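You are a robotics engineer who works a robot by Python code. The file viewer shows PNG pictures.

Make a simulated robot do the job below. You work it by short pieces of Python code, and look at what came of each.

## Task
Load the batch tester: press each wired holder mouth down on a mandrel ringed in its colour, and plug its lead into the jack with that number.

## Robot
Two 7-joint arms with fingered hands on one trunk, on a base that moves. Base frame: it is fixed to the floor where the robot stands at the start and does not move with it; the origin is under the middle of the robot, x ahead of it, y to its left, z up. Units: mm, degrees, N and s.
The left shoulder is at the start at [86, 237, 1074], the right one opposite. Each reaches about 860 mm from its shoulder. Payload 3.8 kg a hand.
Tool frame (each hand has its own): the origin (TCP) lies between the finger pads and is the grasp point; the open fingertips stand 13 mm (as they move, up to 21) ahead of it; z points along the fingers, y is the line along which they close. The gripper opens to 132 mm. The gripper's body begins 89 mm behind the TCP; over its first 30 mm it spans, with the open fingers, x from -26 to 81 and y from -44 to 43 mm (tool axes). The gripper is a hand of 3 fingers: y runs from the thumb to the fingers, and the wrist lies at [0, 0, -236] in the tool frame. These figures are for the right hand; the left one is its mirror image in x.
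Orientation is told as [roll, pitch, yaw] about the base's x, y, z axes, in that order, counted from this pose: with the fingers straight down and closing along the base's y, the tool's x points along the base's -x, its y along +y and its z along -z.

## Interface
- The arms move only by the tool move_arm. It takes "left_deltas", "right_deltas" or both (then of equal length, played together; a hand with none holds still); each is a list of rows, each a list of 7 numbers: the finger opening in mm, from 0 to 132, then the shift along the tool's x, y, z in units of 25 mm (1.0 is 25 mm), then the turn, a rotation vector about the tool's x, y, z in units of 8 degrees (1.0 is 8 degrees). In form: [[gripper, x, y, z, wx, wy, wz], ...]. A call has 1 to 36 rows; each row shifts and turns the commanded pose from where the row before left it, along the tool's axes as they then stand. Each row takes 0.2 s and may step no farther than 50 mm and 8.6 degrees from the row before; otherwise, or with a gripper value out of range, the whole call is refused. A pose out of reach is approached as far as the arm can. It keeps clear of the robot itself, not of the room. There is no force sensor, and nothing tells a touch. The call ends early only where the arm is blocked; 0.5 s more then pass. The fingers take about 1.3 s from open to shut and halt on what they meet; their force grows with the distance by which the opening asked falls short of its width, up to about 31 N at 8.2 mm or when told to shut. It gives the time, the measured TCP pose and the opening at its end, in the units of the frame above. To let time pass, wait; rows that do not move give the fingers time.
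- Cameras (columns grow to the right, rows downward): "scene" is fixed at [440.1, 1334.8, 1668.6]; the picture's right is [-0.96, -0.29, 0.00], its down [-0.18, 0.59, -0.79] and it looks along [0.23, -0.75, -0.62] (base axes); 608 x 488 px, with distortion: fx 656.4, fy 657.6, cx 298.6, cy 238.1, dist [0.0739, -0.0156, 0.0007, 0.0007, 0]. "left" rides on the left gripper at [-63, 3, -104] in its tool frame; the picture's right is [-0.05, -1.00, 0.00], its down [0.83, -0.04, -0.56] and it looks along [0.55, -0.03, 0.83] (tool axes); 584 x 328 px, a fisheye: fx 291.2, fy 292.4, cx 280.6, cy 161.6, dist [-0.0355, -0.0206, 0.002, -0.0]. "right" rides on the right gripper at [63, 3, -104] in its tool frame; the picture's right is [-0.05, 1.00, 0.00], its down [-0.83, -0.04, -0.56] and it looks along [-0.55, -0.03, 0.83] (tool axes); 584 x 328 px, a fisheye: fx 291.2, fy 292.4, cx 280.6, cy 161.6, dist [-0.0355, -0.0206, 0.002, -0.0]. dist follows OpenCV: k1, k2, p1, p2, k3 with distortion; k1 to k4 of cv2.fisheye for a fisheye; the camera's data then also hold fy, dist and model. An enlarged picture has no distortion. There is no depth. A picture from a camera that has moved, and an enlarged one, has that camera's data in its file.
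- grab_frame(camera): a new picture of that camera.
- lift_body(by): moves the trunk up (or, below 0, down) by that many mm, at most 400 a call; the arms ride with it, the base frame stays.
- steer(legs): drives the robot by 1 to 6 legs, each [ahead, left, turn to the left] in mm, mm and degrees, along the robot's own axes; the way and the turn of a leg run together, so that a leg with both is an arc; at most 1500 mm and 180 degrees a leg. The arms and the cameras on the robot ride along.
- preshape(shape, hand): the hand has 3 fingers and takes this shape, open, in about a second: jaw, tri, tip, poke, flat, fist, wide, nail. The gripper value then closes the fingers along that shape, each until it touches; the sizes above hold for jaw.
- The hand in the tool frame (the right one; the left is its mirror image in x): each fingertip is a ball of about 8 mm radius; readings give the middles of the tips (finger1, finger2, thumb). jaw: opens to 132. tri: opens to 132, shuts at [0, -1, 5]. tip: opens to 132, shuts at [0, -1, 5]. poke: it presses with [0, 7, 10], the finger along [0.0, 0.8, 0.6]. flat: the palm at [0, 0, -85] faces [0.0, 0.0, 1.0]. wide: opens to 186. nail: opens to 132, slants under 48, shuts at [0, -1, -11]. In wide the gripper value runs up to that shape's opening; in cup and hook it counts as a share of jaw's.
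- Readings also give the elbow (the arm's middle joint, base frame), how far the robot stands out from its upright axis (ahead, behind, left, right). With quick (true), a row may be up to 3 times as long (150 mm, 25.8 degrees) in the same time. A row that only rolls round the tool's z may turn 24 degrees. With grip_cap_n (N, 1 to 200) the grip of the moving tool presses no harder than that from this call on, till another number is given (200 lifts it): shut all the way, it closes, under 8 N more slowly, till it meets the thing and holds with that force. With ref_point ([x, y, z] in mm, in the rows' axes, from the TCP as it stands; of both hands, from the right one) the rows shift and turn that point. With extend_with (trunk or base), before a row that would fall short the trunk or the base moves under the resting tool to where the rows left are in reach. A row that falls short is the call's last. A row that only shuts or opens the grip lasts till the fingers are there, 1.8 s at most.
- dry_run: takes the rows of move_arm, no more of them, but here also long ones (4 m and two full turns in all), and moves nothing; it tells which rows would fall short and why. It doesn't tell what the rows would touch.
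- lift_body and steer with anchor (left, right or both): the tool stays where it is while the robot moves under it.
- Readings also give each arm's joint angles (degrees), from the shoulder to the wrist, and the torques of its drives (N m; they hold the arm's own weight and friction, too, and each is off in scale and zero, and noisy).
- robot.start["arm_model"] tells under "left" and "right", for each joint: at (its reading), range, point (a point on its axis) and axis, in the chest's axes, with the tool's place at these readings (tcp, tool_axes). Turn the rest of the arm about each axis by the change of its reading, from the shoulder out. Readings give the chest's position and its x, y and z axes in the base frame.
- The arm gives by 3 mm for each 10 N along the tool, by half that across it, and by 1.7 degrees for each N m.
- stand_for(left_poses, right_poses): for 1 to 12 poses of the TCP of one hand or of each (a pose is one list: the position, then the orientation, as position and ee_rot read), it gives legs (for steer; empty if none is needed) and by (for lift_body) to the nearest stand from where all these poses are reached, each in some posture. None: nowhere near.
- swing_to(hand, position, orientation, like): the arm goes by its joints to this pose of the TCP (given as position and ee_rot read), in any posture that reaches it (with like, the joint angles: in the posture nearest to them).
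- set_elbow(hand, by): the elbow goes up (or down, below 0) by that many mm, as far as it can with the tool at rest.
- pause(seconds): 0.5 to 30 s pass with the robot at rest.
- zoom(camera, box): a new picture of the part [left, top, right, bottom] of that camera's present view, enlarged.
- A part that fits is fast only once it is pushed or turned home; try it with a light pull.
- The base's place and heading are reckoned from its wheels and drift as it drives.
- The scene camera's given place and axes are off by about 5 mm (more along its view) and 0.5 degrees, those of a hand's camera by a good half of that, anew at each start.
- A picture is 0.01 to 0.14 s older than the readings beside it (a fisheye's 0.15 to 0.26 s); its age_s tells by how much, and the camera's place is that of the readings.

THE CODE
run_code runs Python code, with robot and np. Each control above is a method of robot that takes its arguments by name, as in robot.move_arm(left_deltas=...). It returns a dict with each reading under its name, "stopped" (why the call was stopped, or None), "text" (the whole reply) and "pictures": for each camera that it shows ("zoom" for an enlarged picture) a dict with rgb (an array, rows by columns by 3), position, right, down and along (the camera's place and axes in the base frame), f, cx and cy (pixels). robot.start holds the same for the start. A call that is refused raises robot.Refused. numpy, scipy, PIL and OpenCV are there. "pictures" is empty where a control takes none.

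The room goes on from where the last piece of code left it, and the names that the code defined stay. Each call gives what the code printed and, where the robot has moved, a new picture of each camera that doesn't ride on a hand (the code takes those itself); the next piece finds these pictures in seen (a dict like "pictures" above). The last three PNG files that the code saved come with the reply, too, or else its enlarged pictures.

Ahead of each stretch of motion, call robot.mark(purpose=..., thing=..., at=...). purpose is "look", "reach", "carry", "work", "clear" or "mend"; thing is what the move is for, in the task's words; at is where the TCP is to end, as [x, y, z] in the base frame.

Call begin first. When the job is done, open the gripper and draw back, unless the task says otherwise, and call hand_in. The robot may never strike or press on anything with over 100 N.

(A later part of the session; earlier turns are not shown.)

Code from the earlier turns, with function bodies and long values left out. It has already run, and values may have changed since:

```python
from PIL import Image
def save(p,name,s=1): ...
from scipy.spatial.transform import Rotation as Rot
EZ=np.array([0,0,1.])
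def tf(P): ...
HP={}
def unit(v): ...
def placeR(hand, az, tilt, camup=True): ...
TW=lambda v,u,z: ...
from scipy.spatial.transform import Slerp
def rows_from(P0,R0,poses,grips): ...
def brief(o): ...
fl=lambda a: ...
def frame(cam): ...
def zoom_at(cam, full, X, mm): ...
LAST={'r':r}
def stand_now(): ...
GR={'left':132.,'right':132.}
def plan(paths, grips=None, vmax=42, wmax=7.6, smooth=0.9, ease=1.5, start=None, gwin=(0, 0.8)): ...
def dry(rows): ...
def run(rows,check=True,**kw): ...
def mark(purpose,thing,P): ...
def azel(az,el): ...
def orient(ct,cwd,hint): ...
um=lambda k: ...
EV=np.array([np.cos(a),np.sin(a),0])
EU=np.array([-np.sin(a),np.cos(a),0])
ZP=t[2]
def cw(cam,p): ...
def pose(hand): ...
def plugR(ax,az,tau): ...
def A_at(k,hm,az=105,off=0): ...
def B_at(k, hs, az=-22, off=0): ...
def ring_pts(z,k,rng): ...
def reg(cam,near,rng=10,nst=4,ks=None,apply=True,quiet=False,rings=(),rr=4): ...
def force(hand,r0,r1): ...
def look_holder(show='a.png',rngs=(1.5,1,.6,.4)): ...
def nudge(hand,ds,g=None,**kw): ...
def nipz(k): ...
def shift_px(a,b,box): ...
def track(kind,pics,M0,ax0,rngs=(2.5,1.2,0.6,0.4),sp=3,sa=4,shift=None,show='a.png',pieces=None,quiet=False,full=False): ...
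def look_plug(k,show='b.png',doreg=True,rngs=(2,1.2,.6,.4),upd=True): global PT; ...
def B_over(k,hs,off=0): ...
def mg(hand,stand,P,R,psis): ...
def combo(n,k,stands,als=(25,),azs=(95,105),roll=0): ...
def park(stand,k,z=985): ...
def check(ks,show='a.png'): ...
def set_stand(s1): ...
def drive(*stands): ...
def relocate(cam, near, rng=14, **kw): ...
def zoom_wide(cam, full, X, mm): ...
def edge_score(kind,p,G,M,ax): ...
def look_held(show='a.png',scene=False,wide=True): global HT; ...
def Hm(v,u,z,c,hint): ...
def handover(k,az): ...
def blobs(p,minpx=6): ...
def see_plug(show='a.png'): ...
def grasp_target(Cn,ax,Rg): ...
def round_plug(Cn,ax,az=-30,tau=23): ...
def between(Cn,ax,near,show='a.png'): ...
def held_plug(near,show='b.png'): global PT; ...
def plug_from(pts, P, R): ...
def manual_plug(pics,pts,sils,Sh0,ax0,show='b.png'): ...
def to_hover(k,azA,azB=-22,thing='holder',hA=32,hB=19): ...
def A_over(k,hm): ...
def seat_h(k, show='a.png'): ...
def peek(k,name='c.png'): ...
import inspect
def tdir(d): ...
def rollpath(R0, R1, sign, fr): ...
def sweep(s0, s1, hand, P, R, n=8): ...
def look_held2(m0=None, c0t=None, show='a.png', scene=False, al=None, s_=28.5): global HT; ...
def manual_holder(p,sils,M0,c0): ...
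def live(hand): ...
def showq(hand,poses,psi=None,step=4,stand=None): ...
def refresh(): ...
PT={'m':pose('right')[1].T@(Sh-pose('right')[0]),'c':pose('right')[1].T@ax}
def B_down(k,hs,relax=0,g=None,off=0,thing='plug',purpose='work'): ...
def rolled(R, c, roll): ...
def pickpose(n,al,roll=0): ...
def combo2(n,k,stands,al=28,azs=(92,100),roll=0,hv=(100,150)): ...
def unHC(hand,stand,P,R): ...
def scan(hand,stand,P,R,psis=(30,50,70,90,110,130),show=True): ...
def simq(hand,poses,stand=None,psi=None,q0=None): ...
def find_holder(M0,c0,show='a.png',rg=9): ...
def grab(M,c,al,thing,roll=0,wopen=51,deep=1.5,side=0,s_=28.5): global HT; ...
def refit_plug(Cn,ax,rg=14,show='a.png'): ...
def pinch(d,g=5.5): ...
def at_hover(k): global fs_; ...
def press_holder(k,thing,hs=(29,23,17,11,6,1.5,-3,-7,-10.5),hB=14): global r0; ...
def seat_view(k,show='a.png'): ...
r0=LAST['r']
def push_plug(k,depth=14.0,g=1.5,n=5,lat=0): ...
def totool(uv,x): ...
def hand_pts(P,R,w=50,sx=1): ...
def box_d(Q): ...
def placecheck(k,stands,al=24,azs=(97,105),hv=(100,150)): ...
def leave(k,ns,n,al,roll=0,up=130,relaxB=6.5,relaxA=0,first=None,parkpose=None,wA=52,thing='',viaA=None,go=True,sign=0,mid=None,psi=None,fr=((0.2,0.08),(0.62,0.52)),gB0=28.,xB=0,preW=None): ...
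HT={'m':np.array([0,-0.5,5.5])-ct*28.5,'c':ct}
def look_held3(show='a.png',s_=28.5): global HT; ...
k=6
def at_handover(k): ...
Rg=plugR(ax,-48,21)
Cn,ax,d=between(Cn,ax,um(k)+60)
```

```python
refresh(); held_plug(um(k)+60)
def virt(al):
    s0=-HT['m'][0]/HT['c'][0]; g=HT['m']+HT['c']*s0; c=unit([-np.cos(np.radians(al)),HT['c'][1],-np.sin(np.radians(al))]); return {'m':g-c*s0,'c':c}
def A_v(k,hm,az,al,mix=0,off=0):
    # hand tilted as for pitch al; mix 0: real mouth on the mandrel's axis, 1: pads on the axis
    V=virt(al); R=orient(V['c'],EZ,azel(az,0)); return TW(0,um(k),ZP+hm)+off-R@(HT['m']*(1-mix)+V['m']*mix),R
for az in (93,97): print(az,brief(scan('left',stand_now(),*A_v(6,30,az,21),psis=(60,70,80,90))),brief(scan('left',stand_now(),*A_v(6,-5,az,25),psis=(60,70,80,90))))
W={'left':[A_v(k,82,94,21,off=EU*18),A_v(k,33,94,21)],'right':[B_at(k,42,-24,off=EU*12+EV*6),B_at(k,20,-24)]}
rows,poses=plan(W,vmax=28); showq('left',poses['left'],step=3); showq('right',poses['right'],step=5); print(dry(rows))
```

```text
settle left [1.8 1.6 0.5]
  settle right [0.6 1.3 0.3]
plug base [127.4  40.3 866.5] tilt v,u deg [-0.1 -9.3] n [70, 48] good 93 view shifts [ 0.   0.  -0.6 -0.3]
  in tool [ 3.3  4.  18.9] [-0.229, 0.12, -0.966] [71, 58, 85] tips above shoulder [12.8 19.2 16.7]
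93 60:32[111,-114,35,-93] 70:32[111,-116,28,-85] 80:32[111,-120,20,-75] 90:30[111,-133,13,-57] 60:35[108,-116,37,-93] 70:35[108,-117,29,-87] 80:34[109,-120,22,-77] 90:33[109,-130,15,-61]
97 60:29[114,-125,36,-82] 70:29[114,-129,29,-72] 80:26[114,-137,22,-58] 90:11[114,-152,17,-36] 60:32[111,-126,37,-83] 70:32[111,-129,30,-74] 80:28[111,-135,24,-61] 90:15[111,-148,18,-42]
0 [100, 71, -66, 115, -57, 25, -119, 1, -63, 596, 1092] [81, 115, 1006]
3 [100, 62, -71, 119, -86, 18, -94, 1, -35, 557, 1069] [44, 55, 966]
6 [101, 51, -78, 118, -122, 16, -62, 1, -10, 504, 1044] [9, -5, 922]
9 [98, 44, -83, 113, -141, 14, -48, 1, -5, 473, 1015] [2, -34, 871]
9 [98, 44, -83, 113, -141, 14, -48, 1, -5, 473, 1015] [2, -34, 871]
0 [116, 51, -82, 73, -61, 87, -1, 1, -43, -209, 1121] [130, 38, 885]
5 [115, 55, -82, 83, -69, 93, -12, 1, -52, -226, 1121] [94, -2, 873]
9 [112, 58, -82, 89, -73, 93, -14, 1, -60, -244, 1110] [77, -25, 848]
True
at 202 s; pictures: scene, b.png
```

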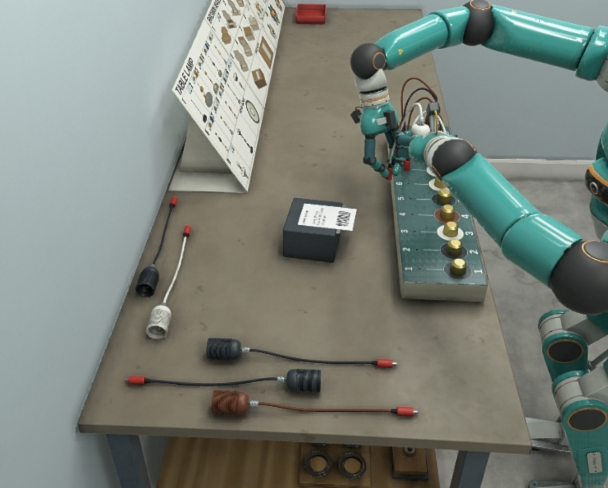

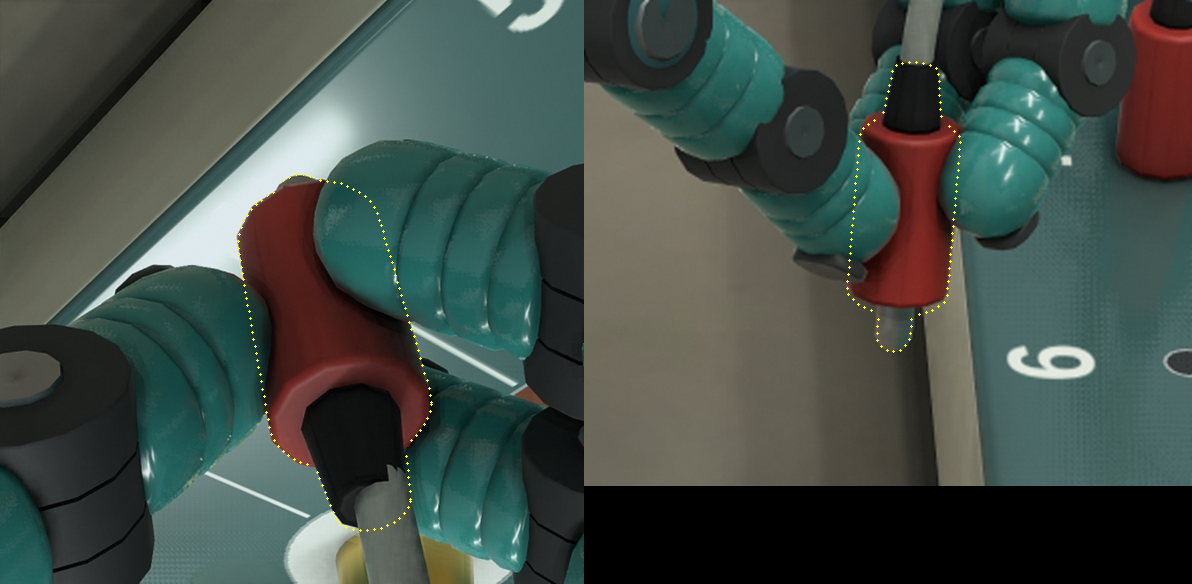

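```python
PT['c']=unit(PT['c']*[0.8,0.8,1])
W={'left':[A_v(k,82,93,22,off=EU*18),A_v(k,34,93,22)],'right':[B_at(k,42,-24,off=EU*12+EV*6),B_at(k,21,-24)]}
rows,poses=plan(W,vmax=26); mark('carry','white holder and its plug to station 6',W['left'][-1][0]); r=run(rows); print(r['right_fingertips'])
```

```text
rows 11
t 205.3 stopped None stand [-413.   159.5   -3.3] trunk [-378.0, 103.0]
  left [ -0.1 -35.2 871.7] w 31.2 q [ 131.   37. -120.  112.  -60.  -23. -107.] swivel 130 elbow [   4.  398. 1164.]
  right [ 75.8 -25.  849.6] w 11.5 q [118.  60. -90.  92. -71.  86. -14.] swivel 105 elbow [ -68. -245. 1133.]
[[12.3, 10.0, 4.3], [-12.1, 11.6, 3.6], [0.0, -9.2, 0.8]]
at 205 s; pictures: scene
```

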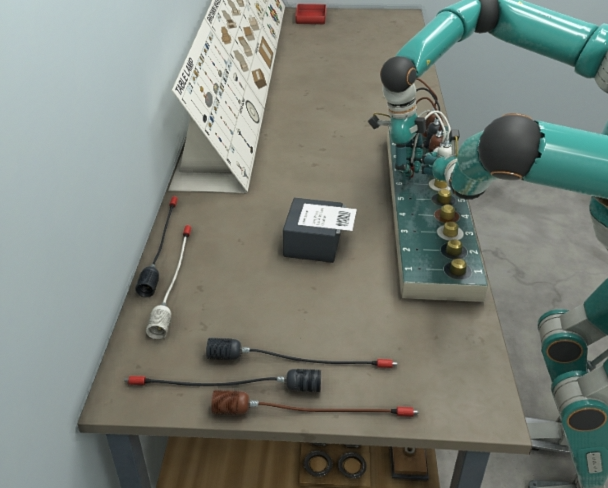

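```python
Sh,ax=at_hover(6)
```

```text
settle left [ 0.7 -0.1 -0.1]
  settle right [ 0.6  0.8 -0.1]
scene marks J6 N6 F6 J5 N5 F5 J4 N4 F4 rings [] shift(v,u,z) [ 0.1 -0.7 -0.2] total rot [0.08, 0.04, -0.02] rms 0.03
left marks F5 F6 N8 F8 N9 F9 rings [(6, 24, 0.12), (5, 27, 0.08)] shift(v,u,z) [ 1.1 -1.  -1.4] total rot [-0.18, -0.04, 0.51] rms 0.06
holder base [ -1.7 -33.  842.9] tilt v,u deg [ 0.3 -9.4] n [144, 45] good 112 view shifts [ 0.   0.  -0.5 -0.3]
  in tool [27.2 -1.6  6.7] [-0.975, -0.061, -0.215] [1.75, 1.75, 1.75, 1.74, 1.75, 1.73, 1.75]
  MOUTH off [-1.7 -3.  33. ]
right marks J6 F7 J5 F8 rings [] shift(v,u,z) [-1.2  0.1  0.3] total rot [-0.24, -0.06, 0.31] rms 0.04
plug base [ 72.9 -28.5 831.1] tilt v,u deg [-0.3 -3.3] n [60, 51] good 80 view shifts [ 0.   0.  -0.2  0.1]
  in tool [ 2.6  3.5 18.5] [-0.165, 0.155, -0.974] TIP off v,u,h [-1.09, 1.96, 12.51]
at 205 s; pictures: a.png, b.png
```

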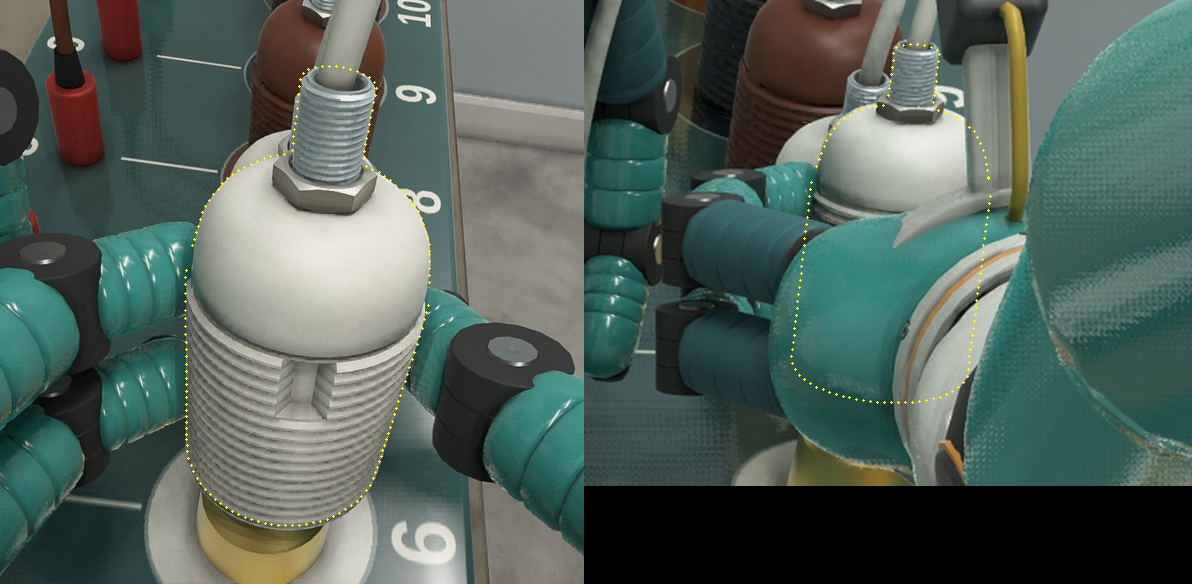

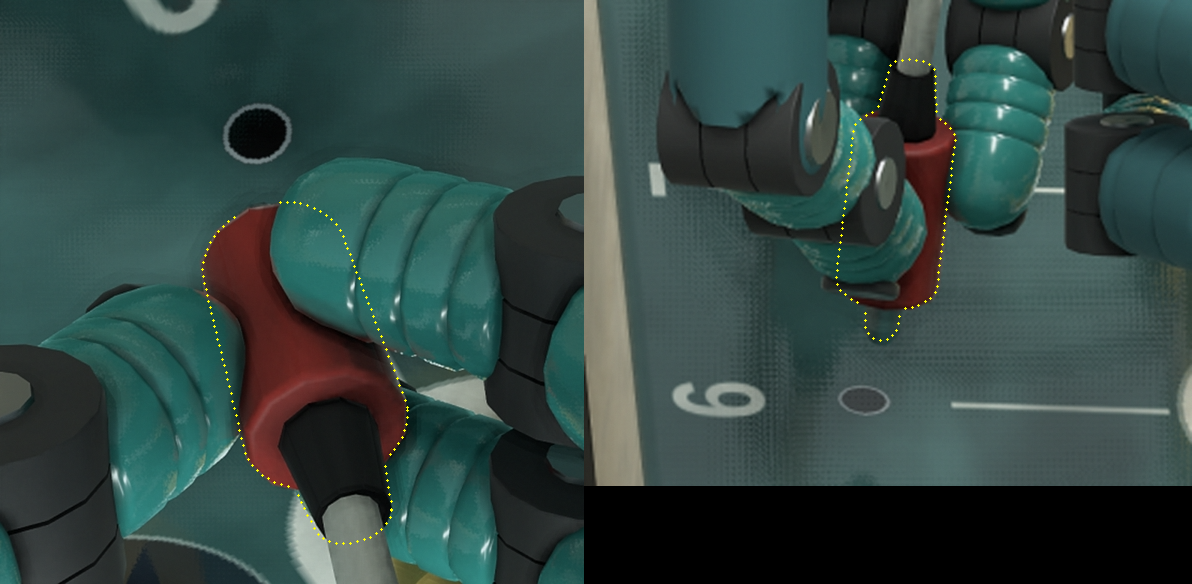

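```python
def press_v(k,thing,az,sched,hB=14):
    global r0,HT
    r0=LAST['r']; P,R=pose('left'); n=len(sched); ps_=[A_v(k,h_,az,al,mx) for h_,al,mx in sched]; rows={'left':rows_from(P,R,ps_,[0]*n)}
    Pr,Rr_=pose('right'); Pt,Rt=B_over(k,hB); sl=Slerp([0,1],Rot.from_matrix([Rr_,Rt])); fs=np.clip(np.arange(1,n+1)/5,0,1)
    rows['right']=rows_from(Pr,Rr_,[(Pr+(Pt-Pr)*f_,sl(f_).as_matrix()) for f_ in fs],[GR['right']]*n)
    mark('work',thing,A_v(k,0,az,sched[-1][1],1)[0]); r=run(rows)
    if r is None: return
    HT=virt(sched[-1][1]); P,R=pose('left'); print('  mouth by hand',tf(P+R@HT['m'])-[0,um(k),ZP],'force',force('left',r0,r)[0]); return r
r=press_v(6,'white holder on mandrel 6',93,[(28,22,0),(22,22,0),(17,22,.1),(13,22.5,.35),(9,23,.65),(5,23.5,.9),(1,24,1),(-3,24,1),(-7,24,1),(-10.5,24,1)])
```

```text
rows 10
t 208.2 stopped None stand [-413.   159.5   -3.3] trunk [-378.0, 103.0]
  left [  1.7 -30.8 835.9] w 30.5 q [ 127.   36. -122.  110.  -61.  -24. -109.] swivel 130 elbow [   5.  393. 1137.]
  right [ 77.9 -25.2 842.7] w 11.5 q [118.  57. -91.  91. -72.  88. -13.] swivel 106 elbow [ -58. -233. 1133.]
  mouth by hand [-1.3 -2.2 -2. ] force [  1.2   5.1 -14.2]
at 208 s; pictures: scene
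```

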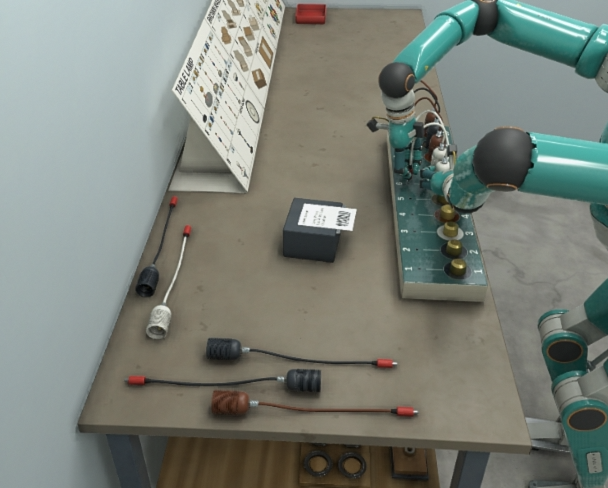

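```python
seat_view(6); Sh,ax=look_plug(k)
```

```text
settle left [ 3.1 -0.5 -0.4]
  settle right [ 0.1 -0.1 -0.7]
left marks F5 N7 F7 N8 F8 N9 F9 rings [(6, 20, 0.13), (5, 28, 0.08)] shift(v,u,z) [-1.5  0.5  1.6] total rot [-0.1, -0.04, 0.61] rms 0.09
holder base [  0.1 -31.  809.4] tilt v,u deg [-0.1  1.5] n [106, 46] good 107 view shifts [ 0.   0.  -0.2 -0.3]
  MOUTH off [ 0.1 -1.  -0.5]
right marks F7 J5 F8 N9 rings [] shift(v,u,z) [0.5 0.4 0.3] total rot [-0.35, 0.09, 0.32] rms 0.07
plug base [ 74.9 -30.6 824.7] tilt v,u deg [ 0.7 -0.6] n [54, 53] good 80 view shifts [ 0.   0.  -0.1  0. ]
  in tool [ 2.4  3.6 18.5] [-0.151, 0.159, -0.976] TIP off v,u,h [0.8, -0.56, 6.14]
at 221 s; pictures: a.png, b.png
```

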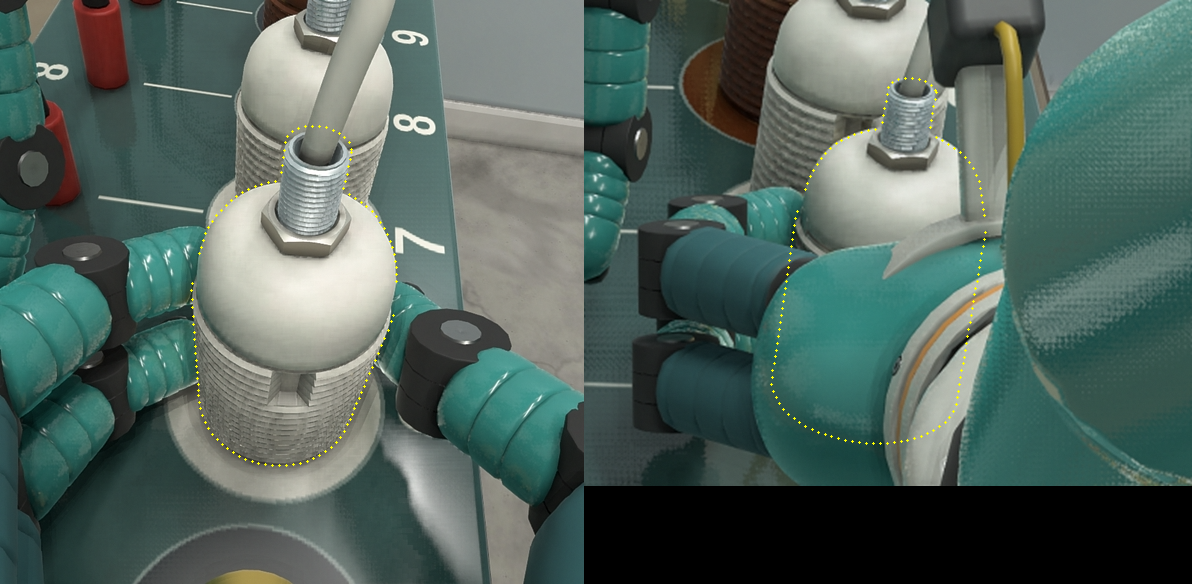

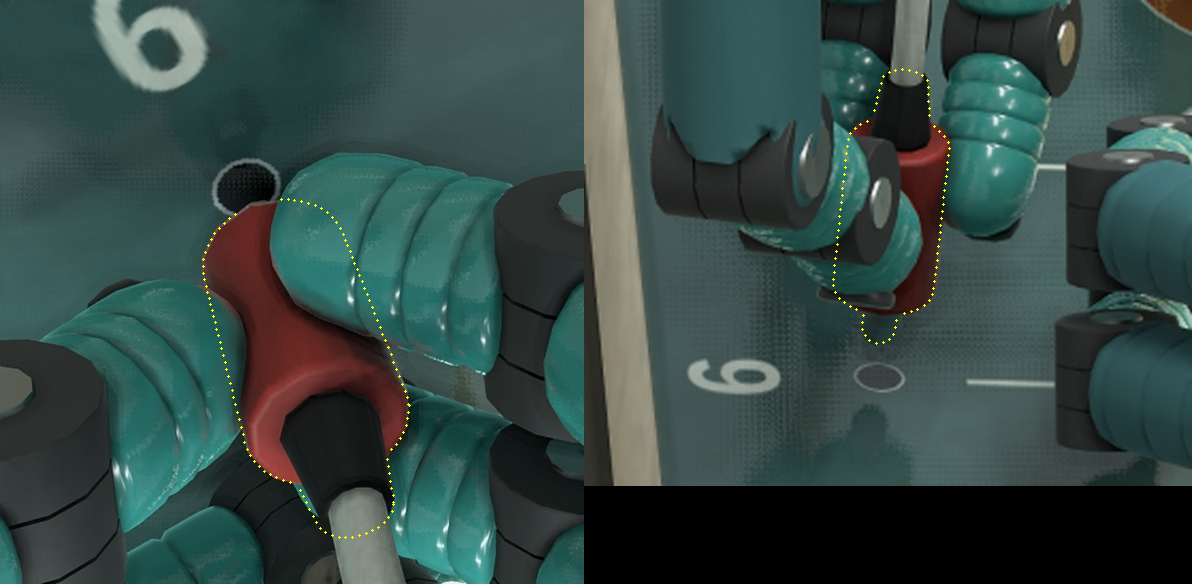

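```python
r0=LAST['r']; r=B_down(k,(12,9.5,7,5),relax=EZ*8-EU*1.5,thing='plug into jack 6'); print(force('right',r0,r)[0],r['right_fingertips']); peek(k)
```

```text
rows 4
t 222.3 stopped None stand [-413.   159.5   -3.3] trunk [-378.0, 103.0]
  left [ -0.2 -31.1 837.8] w 30.7 q [ 128.   35. -122.  110.  -60.  -24. -109.] swivel 130 elbow [   5.  392. 1146.]
  right [ 76.9 -24.7 835.1] w 11.4 q [118.  57. -91.  92. -74.  87. -11.] swivel 106 elbow [ -58. -234. 1130.]
[-0.6 -0.  -1.7] [[12.3, 10.0, 4.3], [-12.1, 11.6, 3.6], [0.2, -8.0, 0.7]]
at 222 s; pictures: scene, c.png
```

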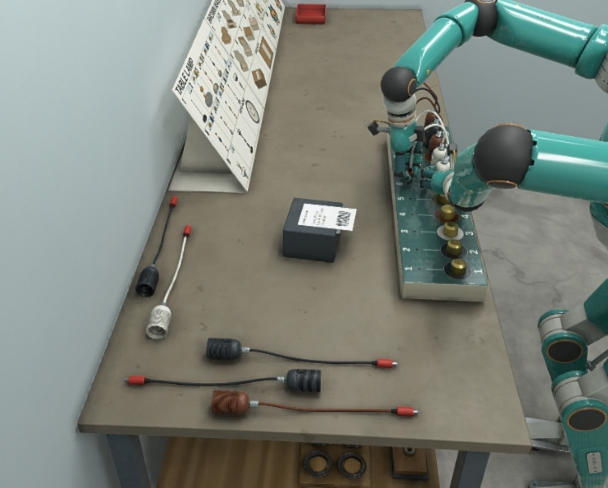

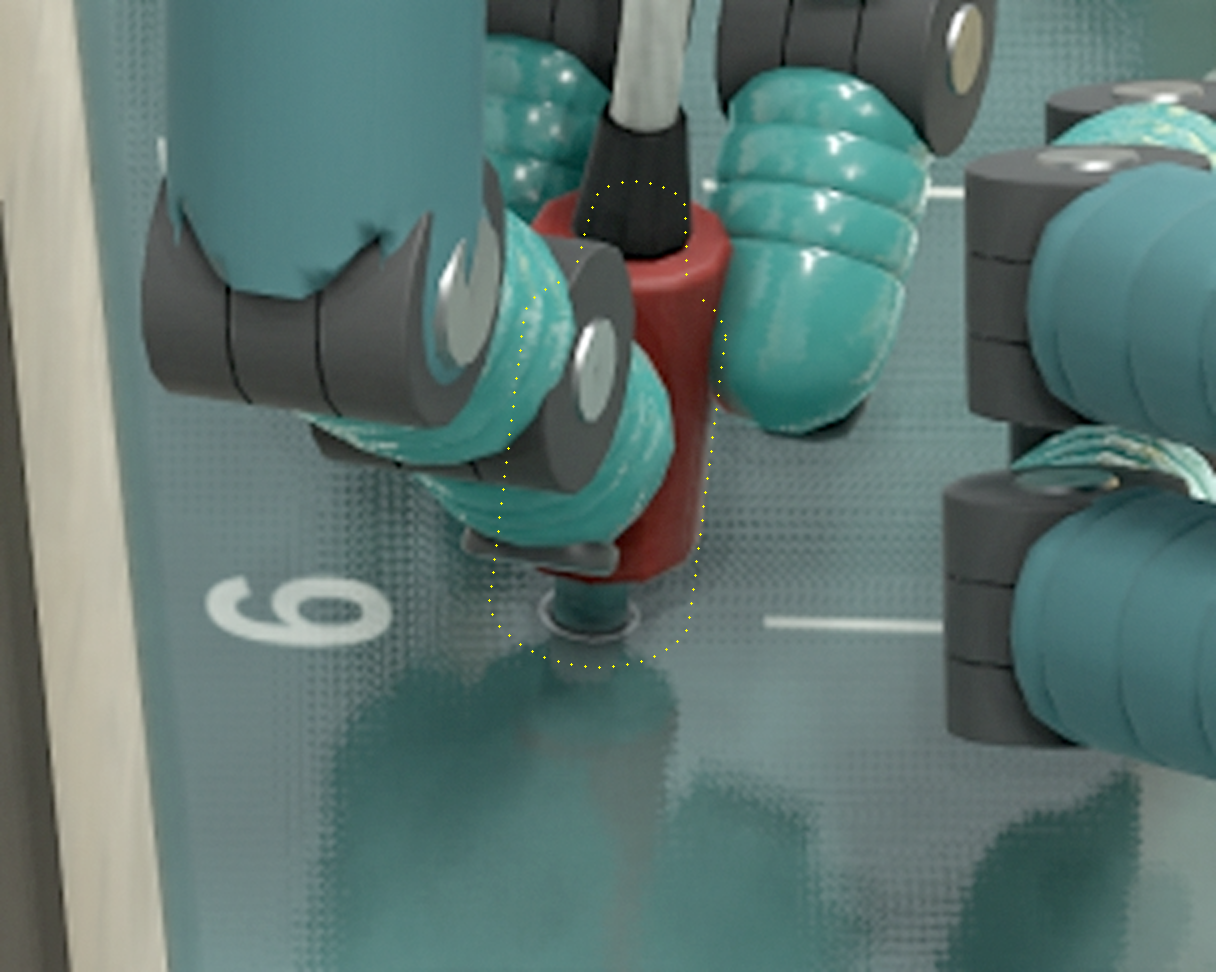

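```python
def push_plug(k,depth=14.0,g=None,n=5,lat=0):
    P,R=pose('right'); mark('work',f'plug into jack {k}',P-EZ*7.5); pre=[] if g is None else [[g,0,0,0,0,0,0]]; g=GR['right'] if g is None else g
    r=run({'right':pre+[[g]+fl(R.T@(-EZ*depth+lat)/n/25)+[0,0,0]]*n},check=False); print('force',force('right',r0,r)[0],r['right_fingertips']); peek(k); return r
r=push_plug(6,depth=14.5)
```

```text
rows 5
t 223.7 stopped None stand [-413.   159.5   -3.3] trunk [-378.0, 103.0]
  left [ -0.3 -31.  837.8] w 30.7 q [ 128.   35. -122.  110.  -60.  -24. -109.] swivel 131 elbow [   5.  392. 1146.]
  right [ 77.3 -23.9 826.4] w 11.6 q [117.  57. -92.  92. -75.  86. -11.] swivel 106 elbow [ -56. -237. 1126.]
force [ -2.1   0.4 -10.5] [[12.3, 10.0, 4.3], [-12.1, 11.6, 3.6], [0.2, -8.0, 0.7]]
at 224 s; pictures: scene, c.png
```

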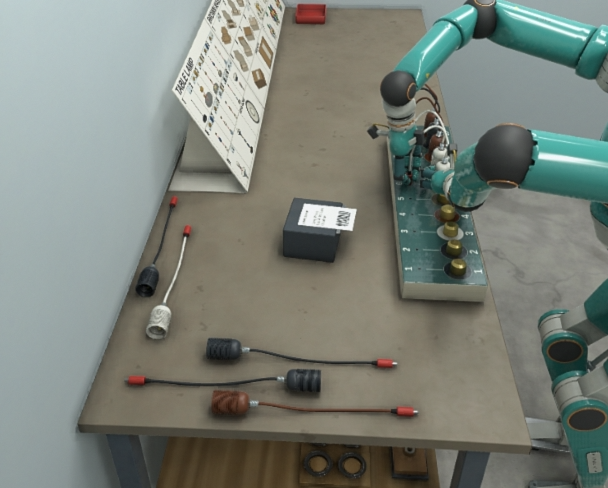

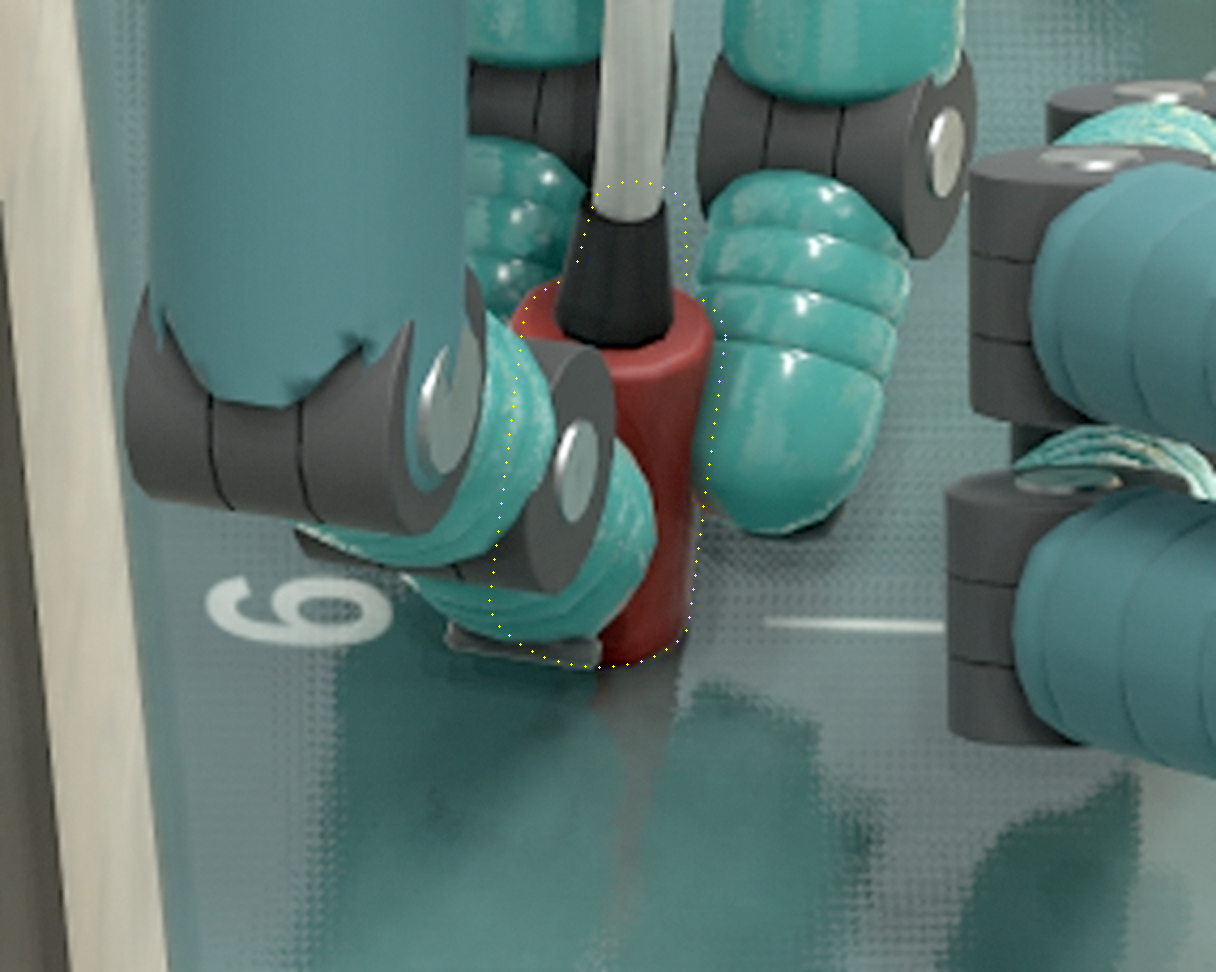

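```python
fs_=cw('scene',frame('scene')); ims=[]
def refit_lying(n,show='a.png'):
    B,N,Pp=HP[n]; c0=unit((N-B)*[1,1,0]); zs=cw('scene',zoom_at('scene',fs_,N-c0*38,70))
    M,c=track('holder',[zs],N-c0*74,c0,rngs=(3,2,1,.6),sp=2,show=show,quiet=True); G=M+c*28; d=unit(G-fs_['position']); G=G+d*(775.8-G[2])/d[2]; c=unit(c*[1,1,0])
    HP[n]=(G,G+c*46,Pp); print(n,tf(G),'az',round(np.degrees(np.arctan2(c@EU,c@EV)),1),'plug',tf(Pp)); ims.append(np.array(Image.open(show))[:486])
for n in ('k2','r3','k3','w3','k4'): refit_lying(n)
save(np.hstack(ims),'a.png',0.5)
combo2('k2',5,[(-410,225,-4),(-380,240,-6),(-370,240,-6),(-370,200,0),(-360,260,0),(-350,280,-5),(-380,280,-10),(-360,300,3)],al=30,azs=(93,100),hv=(85,145))
print(brief(scan('left',(-370,240,-6),*pickpose('k2',30))))
```

```text
k2 [435.4 469.1 775.8] az 179.3 plug [147.1 477.5 764.2]
r3 [407.4 583.7 775.8] az -179.9 plug [118.8 577.7 764.2]
k3 [287.9 531.1 775.8] az 0.8 plug [576.1 538.7 764.2]
w3 [565.5 406.5 775.8] az -87.2 plug [570.8 116.2 764.2]
k4 [613.3 298.  775.8] az -89.0 plug [624.2   6.2 764.2]
(-410, 225, -4) pick [-99, -99] pre [-99] | az93 place [33, 32] hand [35, 34] | az100 place [29, 28] hand [30, 29] | B [25, 37] [15, 21]
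(-380, 240, -6) pick [39, 39] pre [44] | az93 place [28, 27] hand [27, 26] | az100 place [24, 20] hand [22, 21] | B [25, 36] [16, 24]
(-370, 240, -6) pick [43, 45] pre [48] | az93 place [26, 26] hand [25, 24] | az100 place [23, 18] hand [20, 19] | B [25, 34] [17, 25]
(-370, 200, 0) pick [25, 25] pre [33] | az93 place [26, 25] hand [29, 28] | az100 place [22, 22] hand [23, 23] | B [25, 29] [19, 28]
(-360, 260, 0) pick [35, 35] pre [40] | az93 place [33, 32] hand [30, 29] | az100 place [24, 21] hand [25, 24] | B [25, 26] [18, 28]
(-350, 280, -5) pick [39, 41] pre [45] | az93 place [30, 27] hand [24, 24] | az100 place [19, 15] hand [20, 19] | B [24, 28] [17, 26]
(-380, 280, -10) pick [41, 45] pre [46] | az93 place [30, 29] hand [26, 25] | az100 place [21, 17] hand [21, 20] | B [24, 37] [14, 21]
(-360, 300, 3) pick [15, 16] pre [28] | az93 place [37, 37] hand [36, 35] | az100 place [25, 23] hand [31, 31] | B [24, 24] [17, 27]
30:8[46,-155,73,101] 50:24[46,-139,68,109] 70:39[47,-124,62,115] 90:45[47,-108,55,119] 110:45[47,-91,46,121] 130:30[47,-71,38,119]
at 224 s; pictures: a.png
```

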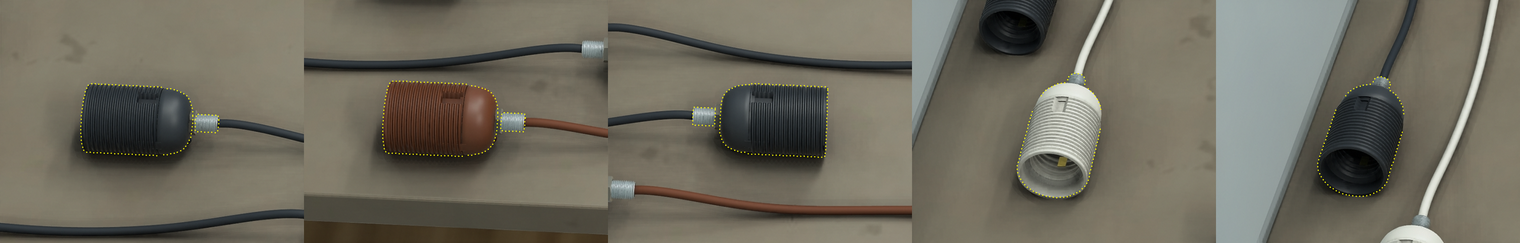

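```python
ns=(-375,245,-5); Pk,Rk=pickpose('k2',29)
LV=dict(k=6,ns=ns,n='k2',al=29,preW=(Pk-Rk[:,2]*62+EZ*8,Rk),sign=-1,wA=53,relaxB=6.5,first=None,mid=TW(170,250,945),parkpose=(TW(110,-135,1005),placeR('right',-32,18,False)),thing='white holder and its plug at station 6')
rows,poses=leave(go=False,psi=115,**LV)
r_=robot.dry_run(left_deltas=rows['left'][:36],right_deltas=rows['right'][:36]); print({k_:v for k_,v in r_.items() if k_!='pictures'})
```

```text
pre [357.2 407.5 842.4] roll -245 37
0 [117, 43, -108, 113, -41, -13, -138, 1, 8, 443, 1099] [-1, -19, 843]
4 [126, 69, -107, 133, 33, -13, -190, 1, -51, 560, 1171] [-3, 105, 908]
8 [131, 76, -109, 134, 50, -18, -178, 1, -79, 588, 1190] [38, 152, 924]
12 [135, 77, -110, 129, 65, -23, -164, 1, -89, 593, 1201] [85, 187, 931]
16 [138, 76, -110, 120, 86, -31, -156, 1, -89, 586, 1211] [133, 222, 939]
20 [137, 74, -109, 108, 98, -38, -143, 1, -80, 577, 1211] [180, 258, 939]
24 [131, 74, -108, 103, 88, -38, -111, 1, -73, 579, 1191] [226, 297, 914]
28 [126, 71, -106, 94, 82, -40, -83, 1, -57, 569, 1170] [273, 337, 889]
32 [121, 64, -103, 79, 84, -45, -62, 1, -35, 545, 1146] [319, 376, 863]
36 [117, 56, -101, 60, 92, -50, -53, 1, -13, 509, 1120] [357, 408, 842]
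36 [117, 56, -101, 60, 92, -50, -53, 1, -13, 509, 1120] [357, 408, 842]
0 [118, 56, -91, 90, -74, 87, -12, 1, -56, -232, 1129] [84, -25, 833]
8 [127, 52, -91, 70, -66, 98, -24, 1, -50, -200, 1170] [142, -34, 932]
16 [130, 53, -92, 62, -59, 101, -27, 1, -55, -198, 1187] [148, -38, 977]
24 [132, 58, -94, 63, -56, 103, -29, 1, -70, -222, 1197] [138, -69, 998]
32 [133, 66, -96, 68, -54, 103, -31, 1, -96, -259, 1202] [118, -116, 1003]
36 [133, 69, -98, 69, -53, 103, -33, 1, -107, -272, 1204] [110, -135, 1005]
dry True
[[-413.  160.   -3.  357.  408.  842.]
 [-404.  181.   -4.  368.  423.  842.]
 [-394.  202.   -4.  380.  439.  842.]
 [-385.  224.   -5.  391.  454.  842.]
 [-375.  245.   -5.  402.  470.  842.]]
[[ 110. -135. 1005.]
 [ 117. -117. 1005.]
 [ 124. -100. 1005.]
 [ 131.  -83. 1005.]
 [ 139.  -65. 1005.]]
{'stopped': None, 'text': 'every row is in reach\nleft fingertips at the last pose, as now bent (base frame): [[691.0, 492.0, 849.0], [710.0, 484.0, 861.0], [705.0, 532.0, 863.0]]\nright fingertips at the last pose, as now bent (base frame): [[635.0, -32.0, 995.0], [613.0, -26.0, 1002.0], [630.0, -12.0, 1001.0]]', 'every row is in reach': '', 'left fingertips at the last pose, as now bent (base frame)': [[691.0, 492.0, 849.0], [710.0, 484.0, 861.0], [705.0, 532.0, 863.0]], 'right fingertips at the last pose, as now bent (base frame)': [[635.0, -32.0, 995.0], [613.0, -26.0, 1002.0], [630.0, -12.0, 1001.0]]}
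at 224 s; pictures: scene
```

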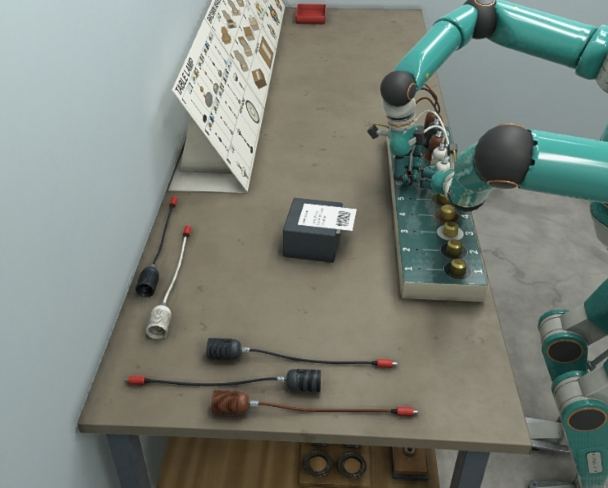

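```python
src=inspect.getsource(leave).replace("preW=None):","preW=None,wmax=8.3):").replace("gwin=(0.3,0.9))","gwin=(0.3,0.9),wmax=wmax)")
LEAVE_SRC=src; exec(src,globals())
LV['fr']=((0.2,0.11),(0.62,0.55))
rows,poses=leave(go=False,psi=128,**LV); print(len(rows['left']),np.max([np.linalg.norm(x[4:])*8 for x in rows['left']]))
if len(rows['left'])<=36 and dry(rows):
    r=leave(**LV); check([6,7])
```

```text
pre [357.2 407.5 842.4] roll -245 34
0 [127, 39, -120, 113, -58, -22, -113, 1, 7, 409, 1143] [-1, -19, 843]
4 [139, 62, -125, 132, -29, -13, -121, 1, -46, 518, 1218] [-4, 96, 903]
8 [147, 70, -130, 133, 7, -11, -125, 1, -81, 553, 1243] [35, 150, 924]
12 [152, 71, -131, 128, 50, -13, -136, 1, -94, 560, 1254] [87, 189, 932]
16 [153, 71, -131, 117, 95, -21, -149, 1, -96, 555, 1262] [139, 227, 940]
20 [150, 69, -129, 106, 106, -27, -133, 1, -85, 550, 1252] [192, 268, 933]
24 [142, 68, -127, 99, 93, -28, -95, 1, -68, 549, 1226] [246, 314, 903]
28 [134, 64, -123, 86, 92, -34, -68, 1, -43, 533, 1195] [300, 359, 874]
32 [125, 55, -117, 62, 103, -42, -55, 1, -14, 498, 1150] [353, 404, 845]
33 [124, 54, -117, 60, 104, -43, -54, 1, -11, 493, 1146] [357, 408, 842]
0 [118, 56, -91, 90, -74, 87, -12, 1, -56, -232, 1129] [84, -25, 833]
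8 [127, 52, -91, 70, -66, 98, -24, 1, -50, -200, 1169] [141, -34, 931]
16 [130, 53, -92, 62, -59, 102, -27, 1, -55, -197, 1188] [148, -39, 980]
24 [132, 60, -94, 64, -55, 102, -29, 1, -75, -230, 1199] [134, -78, 999]
32 [133, 69, -97, 69, -53, 103, -33, 1, -105, -271, 1203] [111, -133, 1005]
33 [133, 69, -98, 69, -53, 103, -33, 1, -107, -272, 1204] [110, -135, 1005]
dry True
[[-413.  160.   -3.  357.  408.  842.]
 [-404.  181.   -4.  368.  423.  842.]
 [-394.  202.   -4.  380.  439.  842.]
 [-385.  224.   -5.  391.  454.  842.]
 [-375.  245.   -5.  402.  470.  842.]]
[[ 110. -135. 1005.]
 [ 117. -117. 1005.]
 [ 124. -100. 1005.]
 [ 131.  -83. 1005.]
 [ 139.  -65. 1005.]]
37 8.12735908397004
at 224 s; pictures: scene
```

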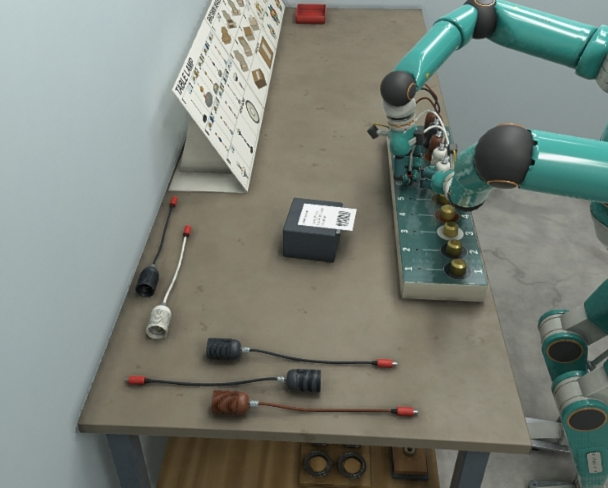

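```python
def run_split(rows,n0):
    r=run({h_:v[:n0] for h_,v in rows.items()},check=False)
    if r is None or r['stopped']: return r
    return run({h_:v[n0:] for h_,v in rows.items()})
mark('clear',LV['thing'],poses['left'][-1][0]); r=run_split(rows,3); check([6,7])
```

```text
rows 3
t 225.6 stopped None stand [-413.   159.5   -3.3] trunk [-378.0, 103.0]
  left [  0.4 -29.3 837.1] w 51.8 q [ 128.   35. -122.  110.  -60.  -24. -109.] swivel 131 elbow [   6.  390. 1144.]
  right [ 76.8 -25.7 827.6] w 27.1 q [117.  57. -91.  92. -74.  86. -11.] swivel 106 elbow [ -61. -237. 1128.]
rows 34
t 233.4 stopped None stand [-413.   159.5   -3.3] trunk [-378.0, 103.0]
  left [358.5 408.6 840.7] w 52.2 q [ 122.   52. -118.   57.  107.  -43.  -56.] swivel 129 elbow [  -9.  487. 1148.]
  right [ 110.5 -137.3 1004.8] w 41.7 q [123.  68. -82.  68. -60. 108. -30.] swivel 96 elbow [-102. -278. 1179.]
at 233 s; pictures: scene, a.png
```

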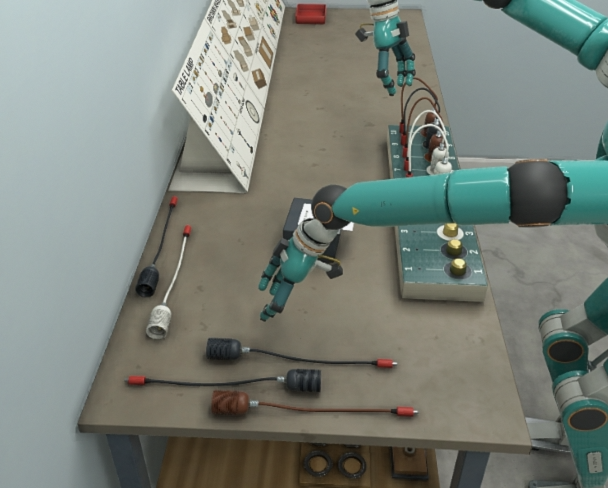

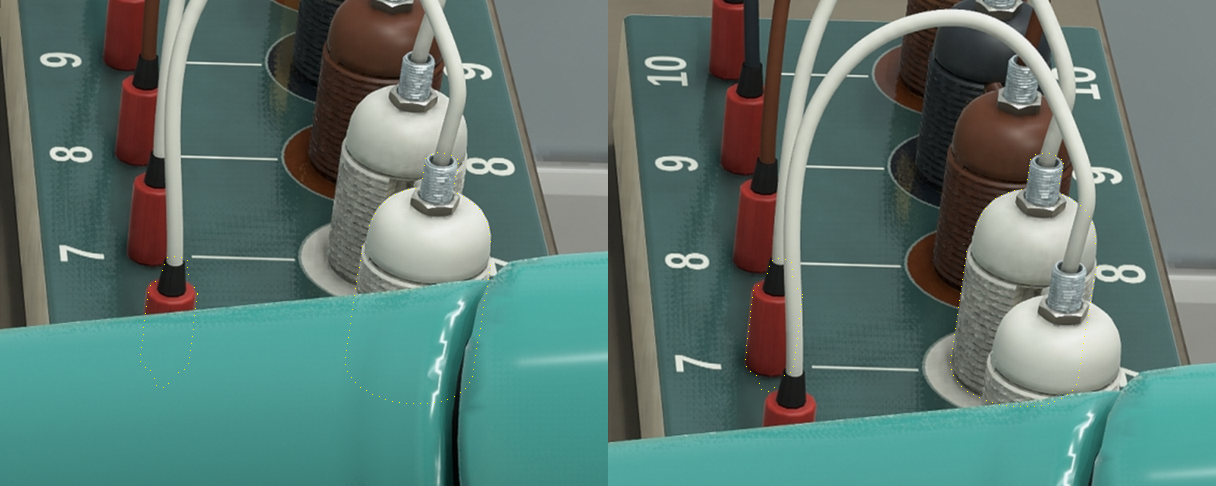

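```python
mark('reach','black holder for station 5',LV['preW'][0]); r=drive(ns)
```

```text
legs [[31.8 88.  -1.7]]
by wheels [-370.9  243.6   -5.3]
t 235.2 stopped None stand [-375.  245.   -5.] trunk [-381.0, 101.0]
  left [398.9 471.6 840.9] w 52.2 q [ 123.   52. -118.   57.  107.  -43.  -56.] swivel 129 elbow [  34.  563. 1145.]
  right [ 134.5  -65.2 1004.1] w 41.7 q [123.  68. -82.  68. -60. 108. -30.] swivel 96 elbow [ -82. -199. 1178.]
at 235 s; pictures: scene
```

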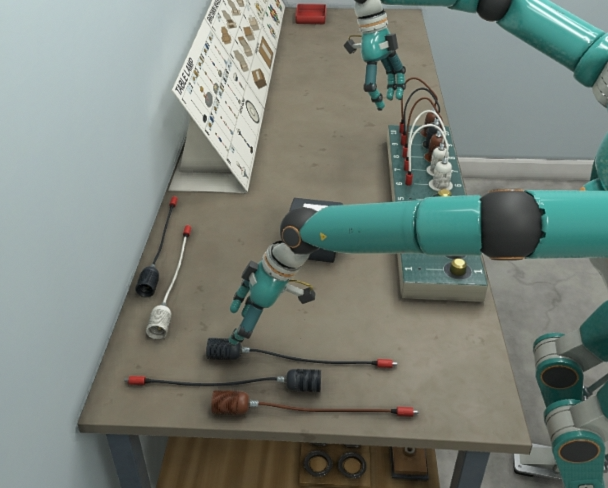

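```python
k=5; refresh(); relocate('right',um(5))
B,N,Pp=HP['k2']; c0=unit((N-B)*[1,1,0]); M,c=find_holder(N-c0*74,c0,rg=12); save(np.vstack([frame('left')['rgb'],frame('right')['rgb']]),'b.png')
```

```text
settle left [ 1.3 -0.2 -0.1]
  settle right [ 0.8  0.2 -0.2]
right marks J5 N5 F5 J4 N4 F4 F6 J3 N3 rings [] shift(v,u,z) [ 1.9 -3.5  0.3] total rot [-0.38, -0.07, 0.1] rms 0.07
  stand [-371.6  243.9   -5.2]
holder base [464.  473.9 774.4] tilt v,u deg [-57.3   0.3] n [110] good 102 view shifts [-0. -0.]
  axis az 179.7 el 1.0 grip point [435.5 474.  774.9] table+19.2 = 775.8 vs guess [ 0.6  5.2 -1.4]
at 235 s; pictures: a.png, b.png
```

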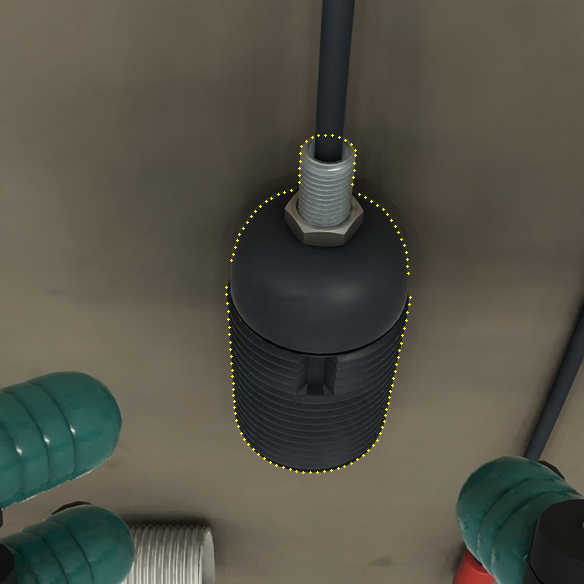

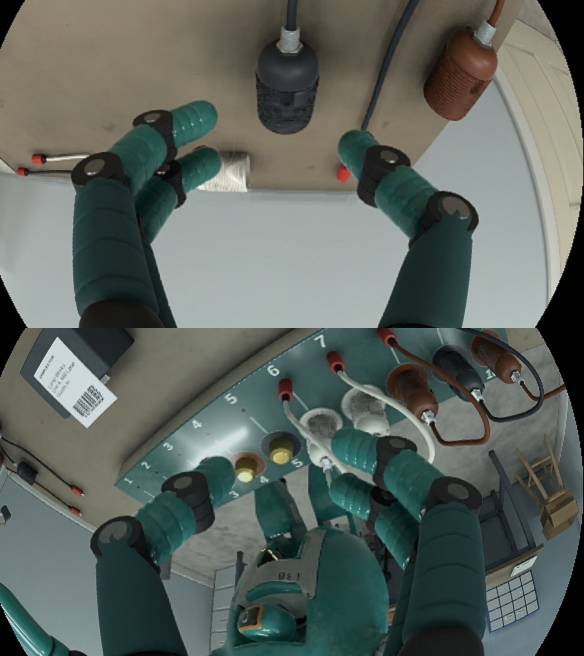

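```python
r=grab(M,c,29,'black holder for station 5',wopen=53,deep=1.0)
```

```text
rows 6
t 237.8 stopped None stand [-371.4  244.1   -5.2] trunk [-381.0, 101.0]
  left [431.5 474.7 779.1] w 35.4 q [ 111.   43. -111.   38.  110.  -42.  -66.] swivel 126 elbow [  52.  524. 1079.]
  right [ 136.2  -68.5 1004.1] w 41.7 q [123.  68. -82.  68. -60. 108. -30.] swivel 96 elbow [ -80. -201. 1178.]
  err [-1.8  1.1  1.1] [[-12.7, 26.1, 5.2], [12.1, 27.1, 5.4], [-0.2, -25.7, 4.0]]
at 238 s; pictures: scene
```

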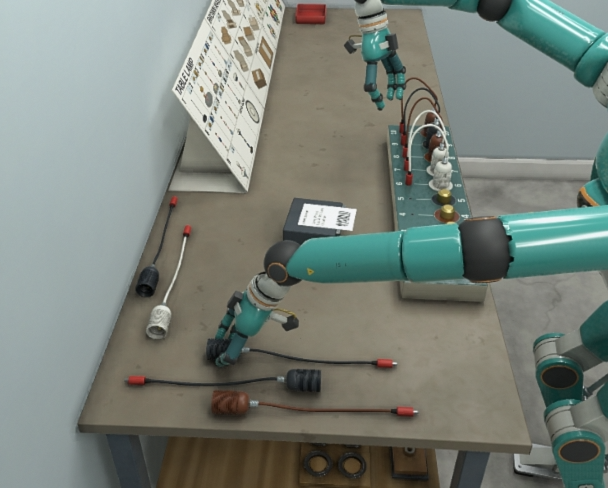

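```python
refresh(); M,c=look_held3()
P,R=pose('left'); Pr,Rr_=pose('right'); Rb=placeR('right',-35,18,False)
Hf=Hm(85,um(k)+145,985,EZ,azel(95,0))
W=[(P+EZ*70-EV*15,R),Hm(390,470,950,azel(125,8),EZ),Hm(300,440,1005,azel(65,28),EZ),Hm(200,330,1010,azel(25,52),unit(EZ*0.4+azel(130,0))),Hm(120,225,995,azel(12,73),azel(102,3)),Hf]
Bf=(TW(165,-5,990),Rb); sl=Slerp([0,1],Rot.from_matrix([Rr_,Bf[1]])); Wr=[(Pr+(Bf[0]-Pr)*f_,sl(f_).as_matrix()) for f_ in (0,0,0,0.2,0.7,1)]
rows,poses=plan({'left':W,'right':Wr},{'left':0,'right':42},wmax=8.2); showq('left',poses['left'],psi=125,step=3); showq('right',poses['right'],None,12); print(dry(rows))
```

```text
settle left [ 1.7 -1.6  0.8]
  settle right [ 0.8  0.2 -0.2]
holder base [468.6 474.7 773.7] tilt v,u deg [-57.1  -1.7] n [67] good 31 view shifts [ 0. -0.]
  in tool [28.  -1.8 22.6] [-0.836, 0.033, -0.548] grip s 33.5 axis at pads [ 0.  -0.7  4.3] [np.float64(1.27), np.float64(1.37), np.float64(1.26), np.float64(1.22), np.float64(1.42)]
0 [114, 48, -111, 45, 106, -43, -62, 1, 54, 542, 1091] [430, 473, 793]
3 [125, 57, -114, 57, 114, -46, -77, 1, 34, 580, 1153] [408, 479, 873]
6 [129, 61, -117, 53, 134, -54, -116, 1, 22, 596, 1174] [387, 489, 919]
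9 [130, 58, -117, 40, 145, -71, -147, 1, 28, 580, 1178] [366, 495, 960]
12 [131, 51, -116, 27, 142, -87, -169, 1, 40, 540, 1178] [345, 485, 987]
15 [133, 45, -115, 19, 136, -99, -190, 1, 45, 503, 1183] [323, 473, 1012]
18 [143, 56, -120, 50, 134, -85, -198, 1, 11, 555, 1237] [300, 452, 1027]
21 [153, 66, -126, 75, 136, -65, -210, 1, -31, 606, 1268] [277, 421, 1030]
24 [160, 73, -133, 89, 141, -48, -231, 1, -60, 637, 1278] [254, 390, 1033]
27 [162, 76, -137, 97, 155, -38, -263, 1, -74, 655, 1275] [231, 359, 1037]
30 [160, 77, -136, 103, 172, -33, -298, 1, -72, 659, 1268] [196, 314, 1036]
33 [155, 74, -130, 109, 182, -30, -327, 1, -54, 645, 1263] [145, 250, 1031]
36 [154, 69, -123, 118, 176, -17, -338, 1, -40, 620, 1268] [92, 186, 1022]
37 [154, 69, -122, 120, 173, -15, -337, 1, -38, 617, 1269] [85, 179, 1021]
0 [124, 70, -82, 70, -59, 108, -29, 1, -77, -208, 1176] [137, -68, 1004]
12 [124, 70, -82, 70, -59, 108, -29, 1, -77, -208, 1176] [137, -68, 1004]
24 [124, 69, -82, 70, -60, 107, -28, 1, -73, -204, 1175] [140, -61, 1002]
36 [124, 61, -81, 66, -60, 105, -24, 1, -44, -170, 1168] [164, -8, 991]
37 [124, 60, -81, 66, -61, 105, -23, 1, -43, -168, 1168] [165, -5, 990]
DRY {'left hand would fall short': 'row 15, 16, 17, 20, 21, 22, 23, 24, 25, 26, 27, 28, 29, 30, 31, 32, 33, 34, 35, 36 (row 15: joint 7 at its end (1 is at the shoulder); short by 11.0 mm and 8.0 degrees; another posture of the arm reaches the last pose; with extend_with the robot looks for a place from which the rows are in reach)'}
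False
at 238 s; pictures: scene, a.png
```

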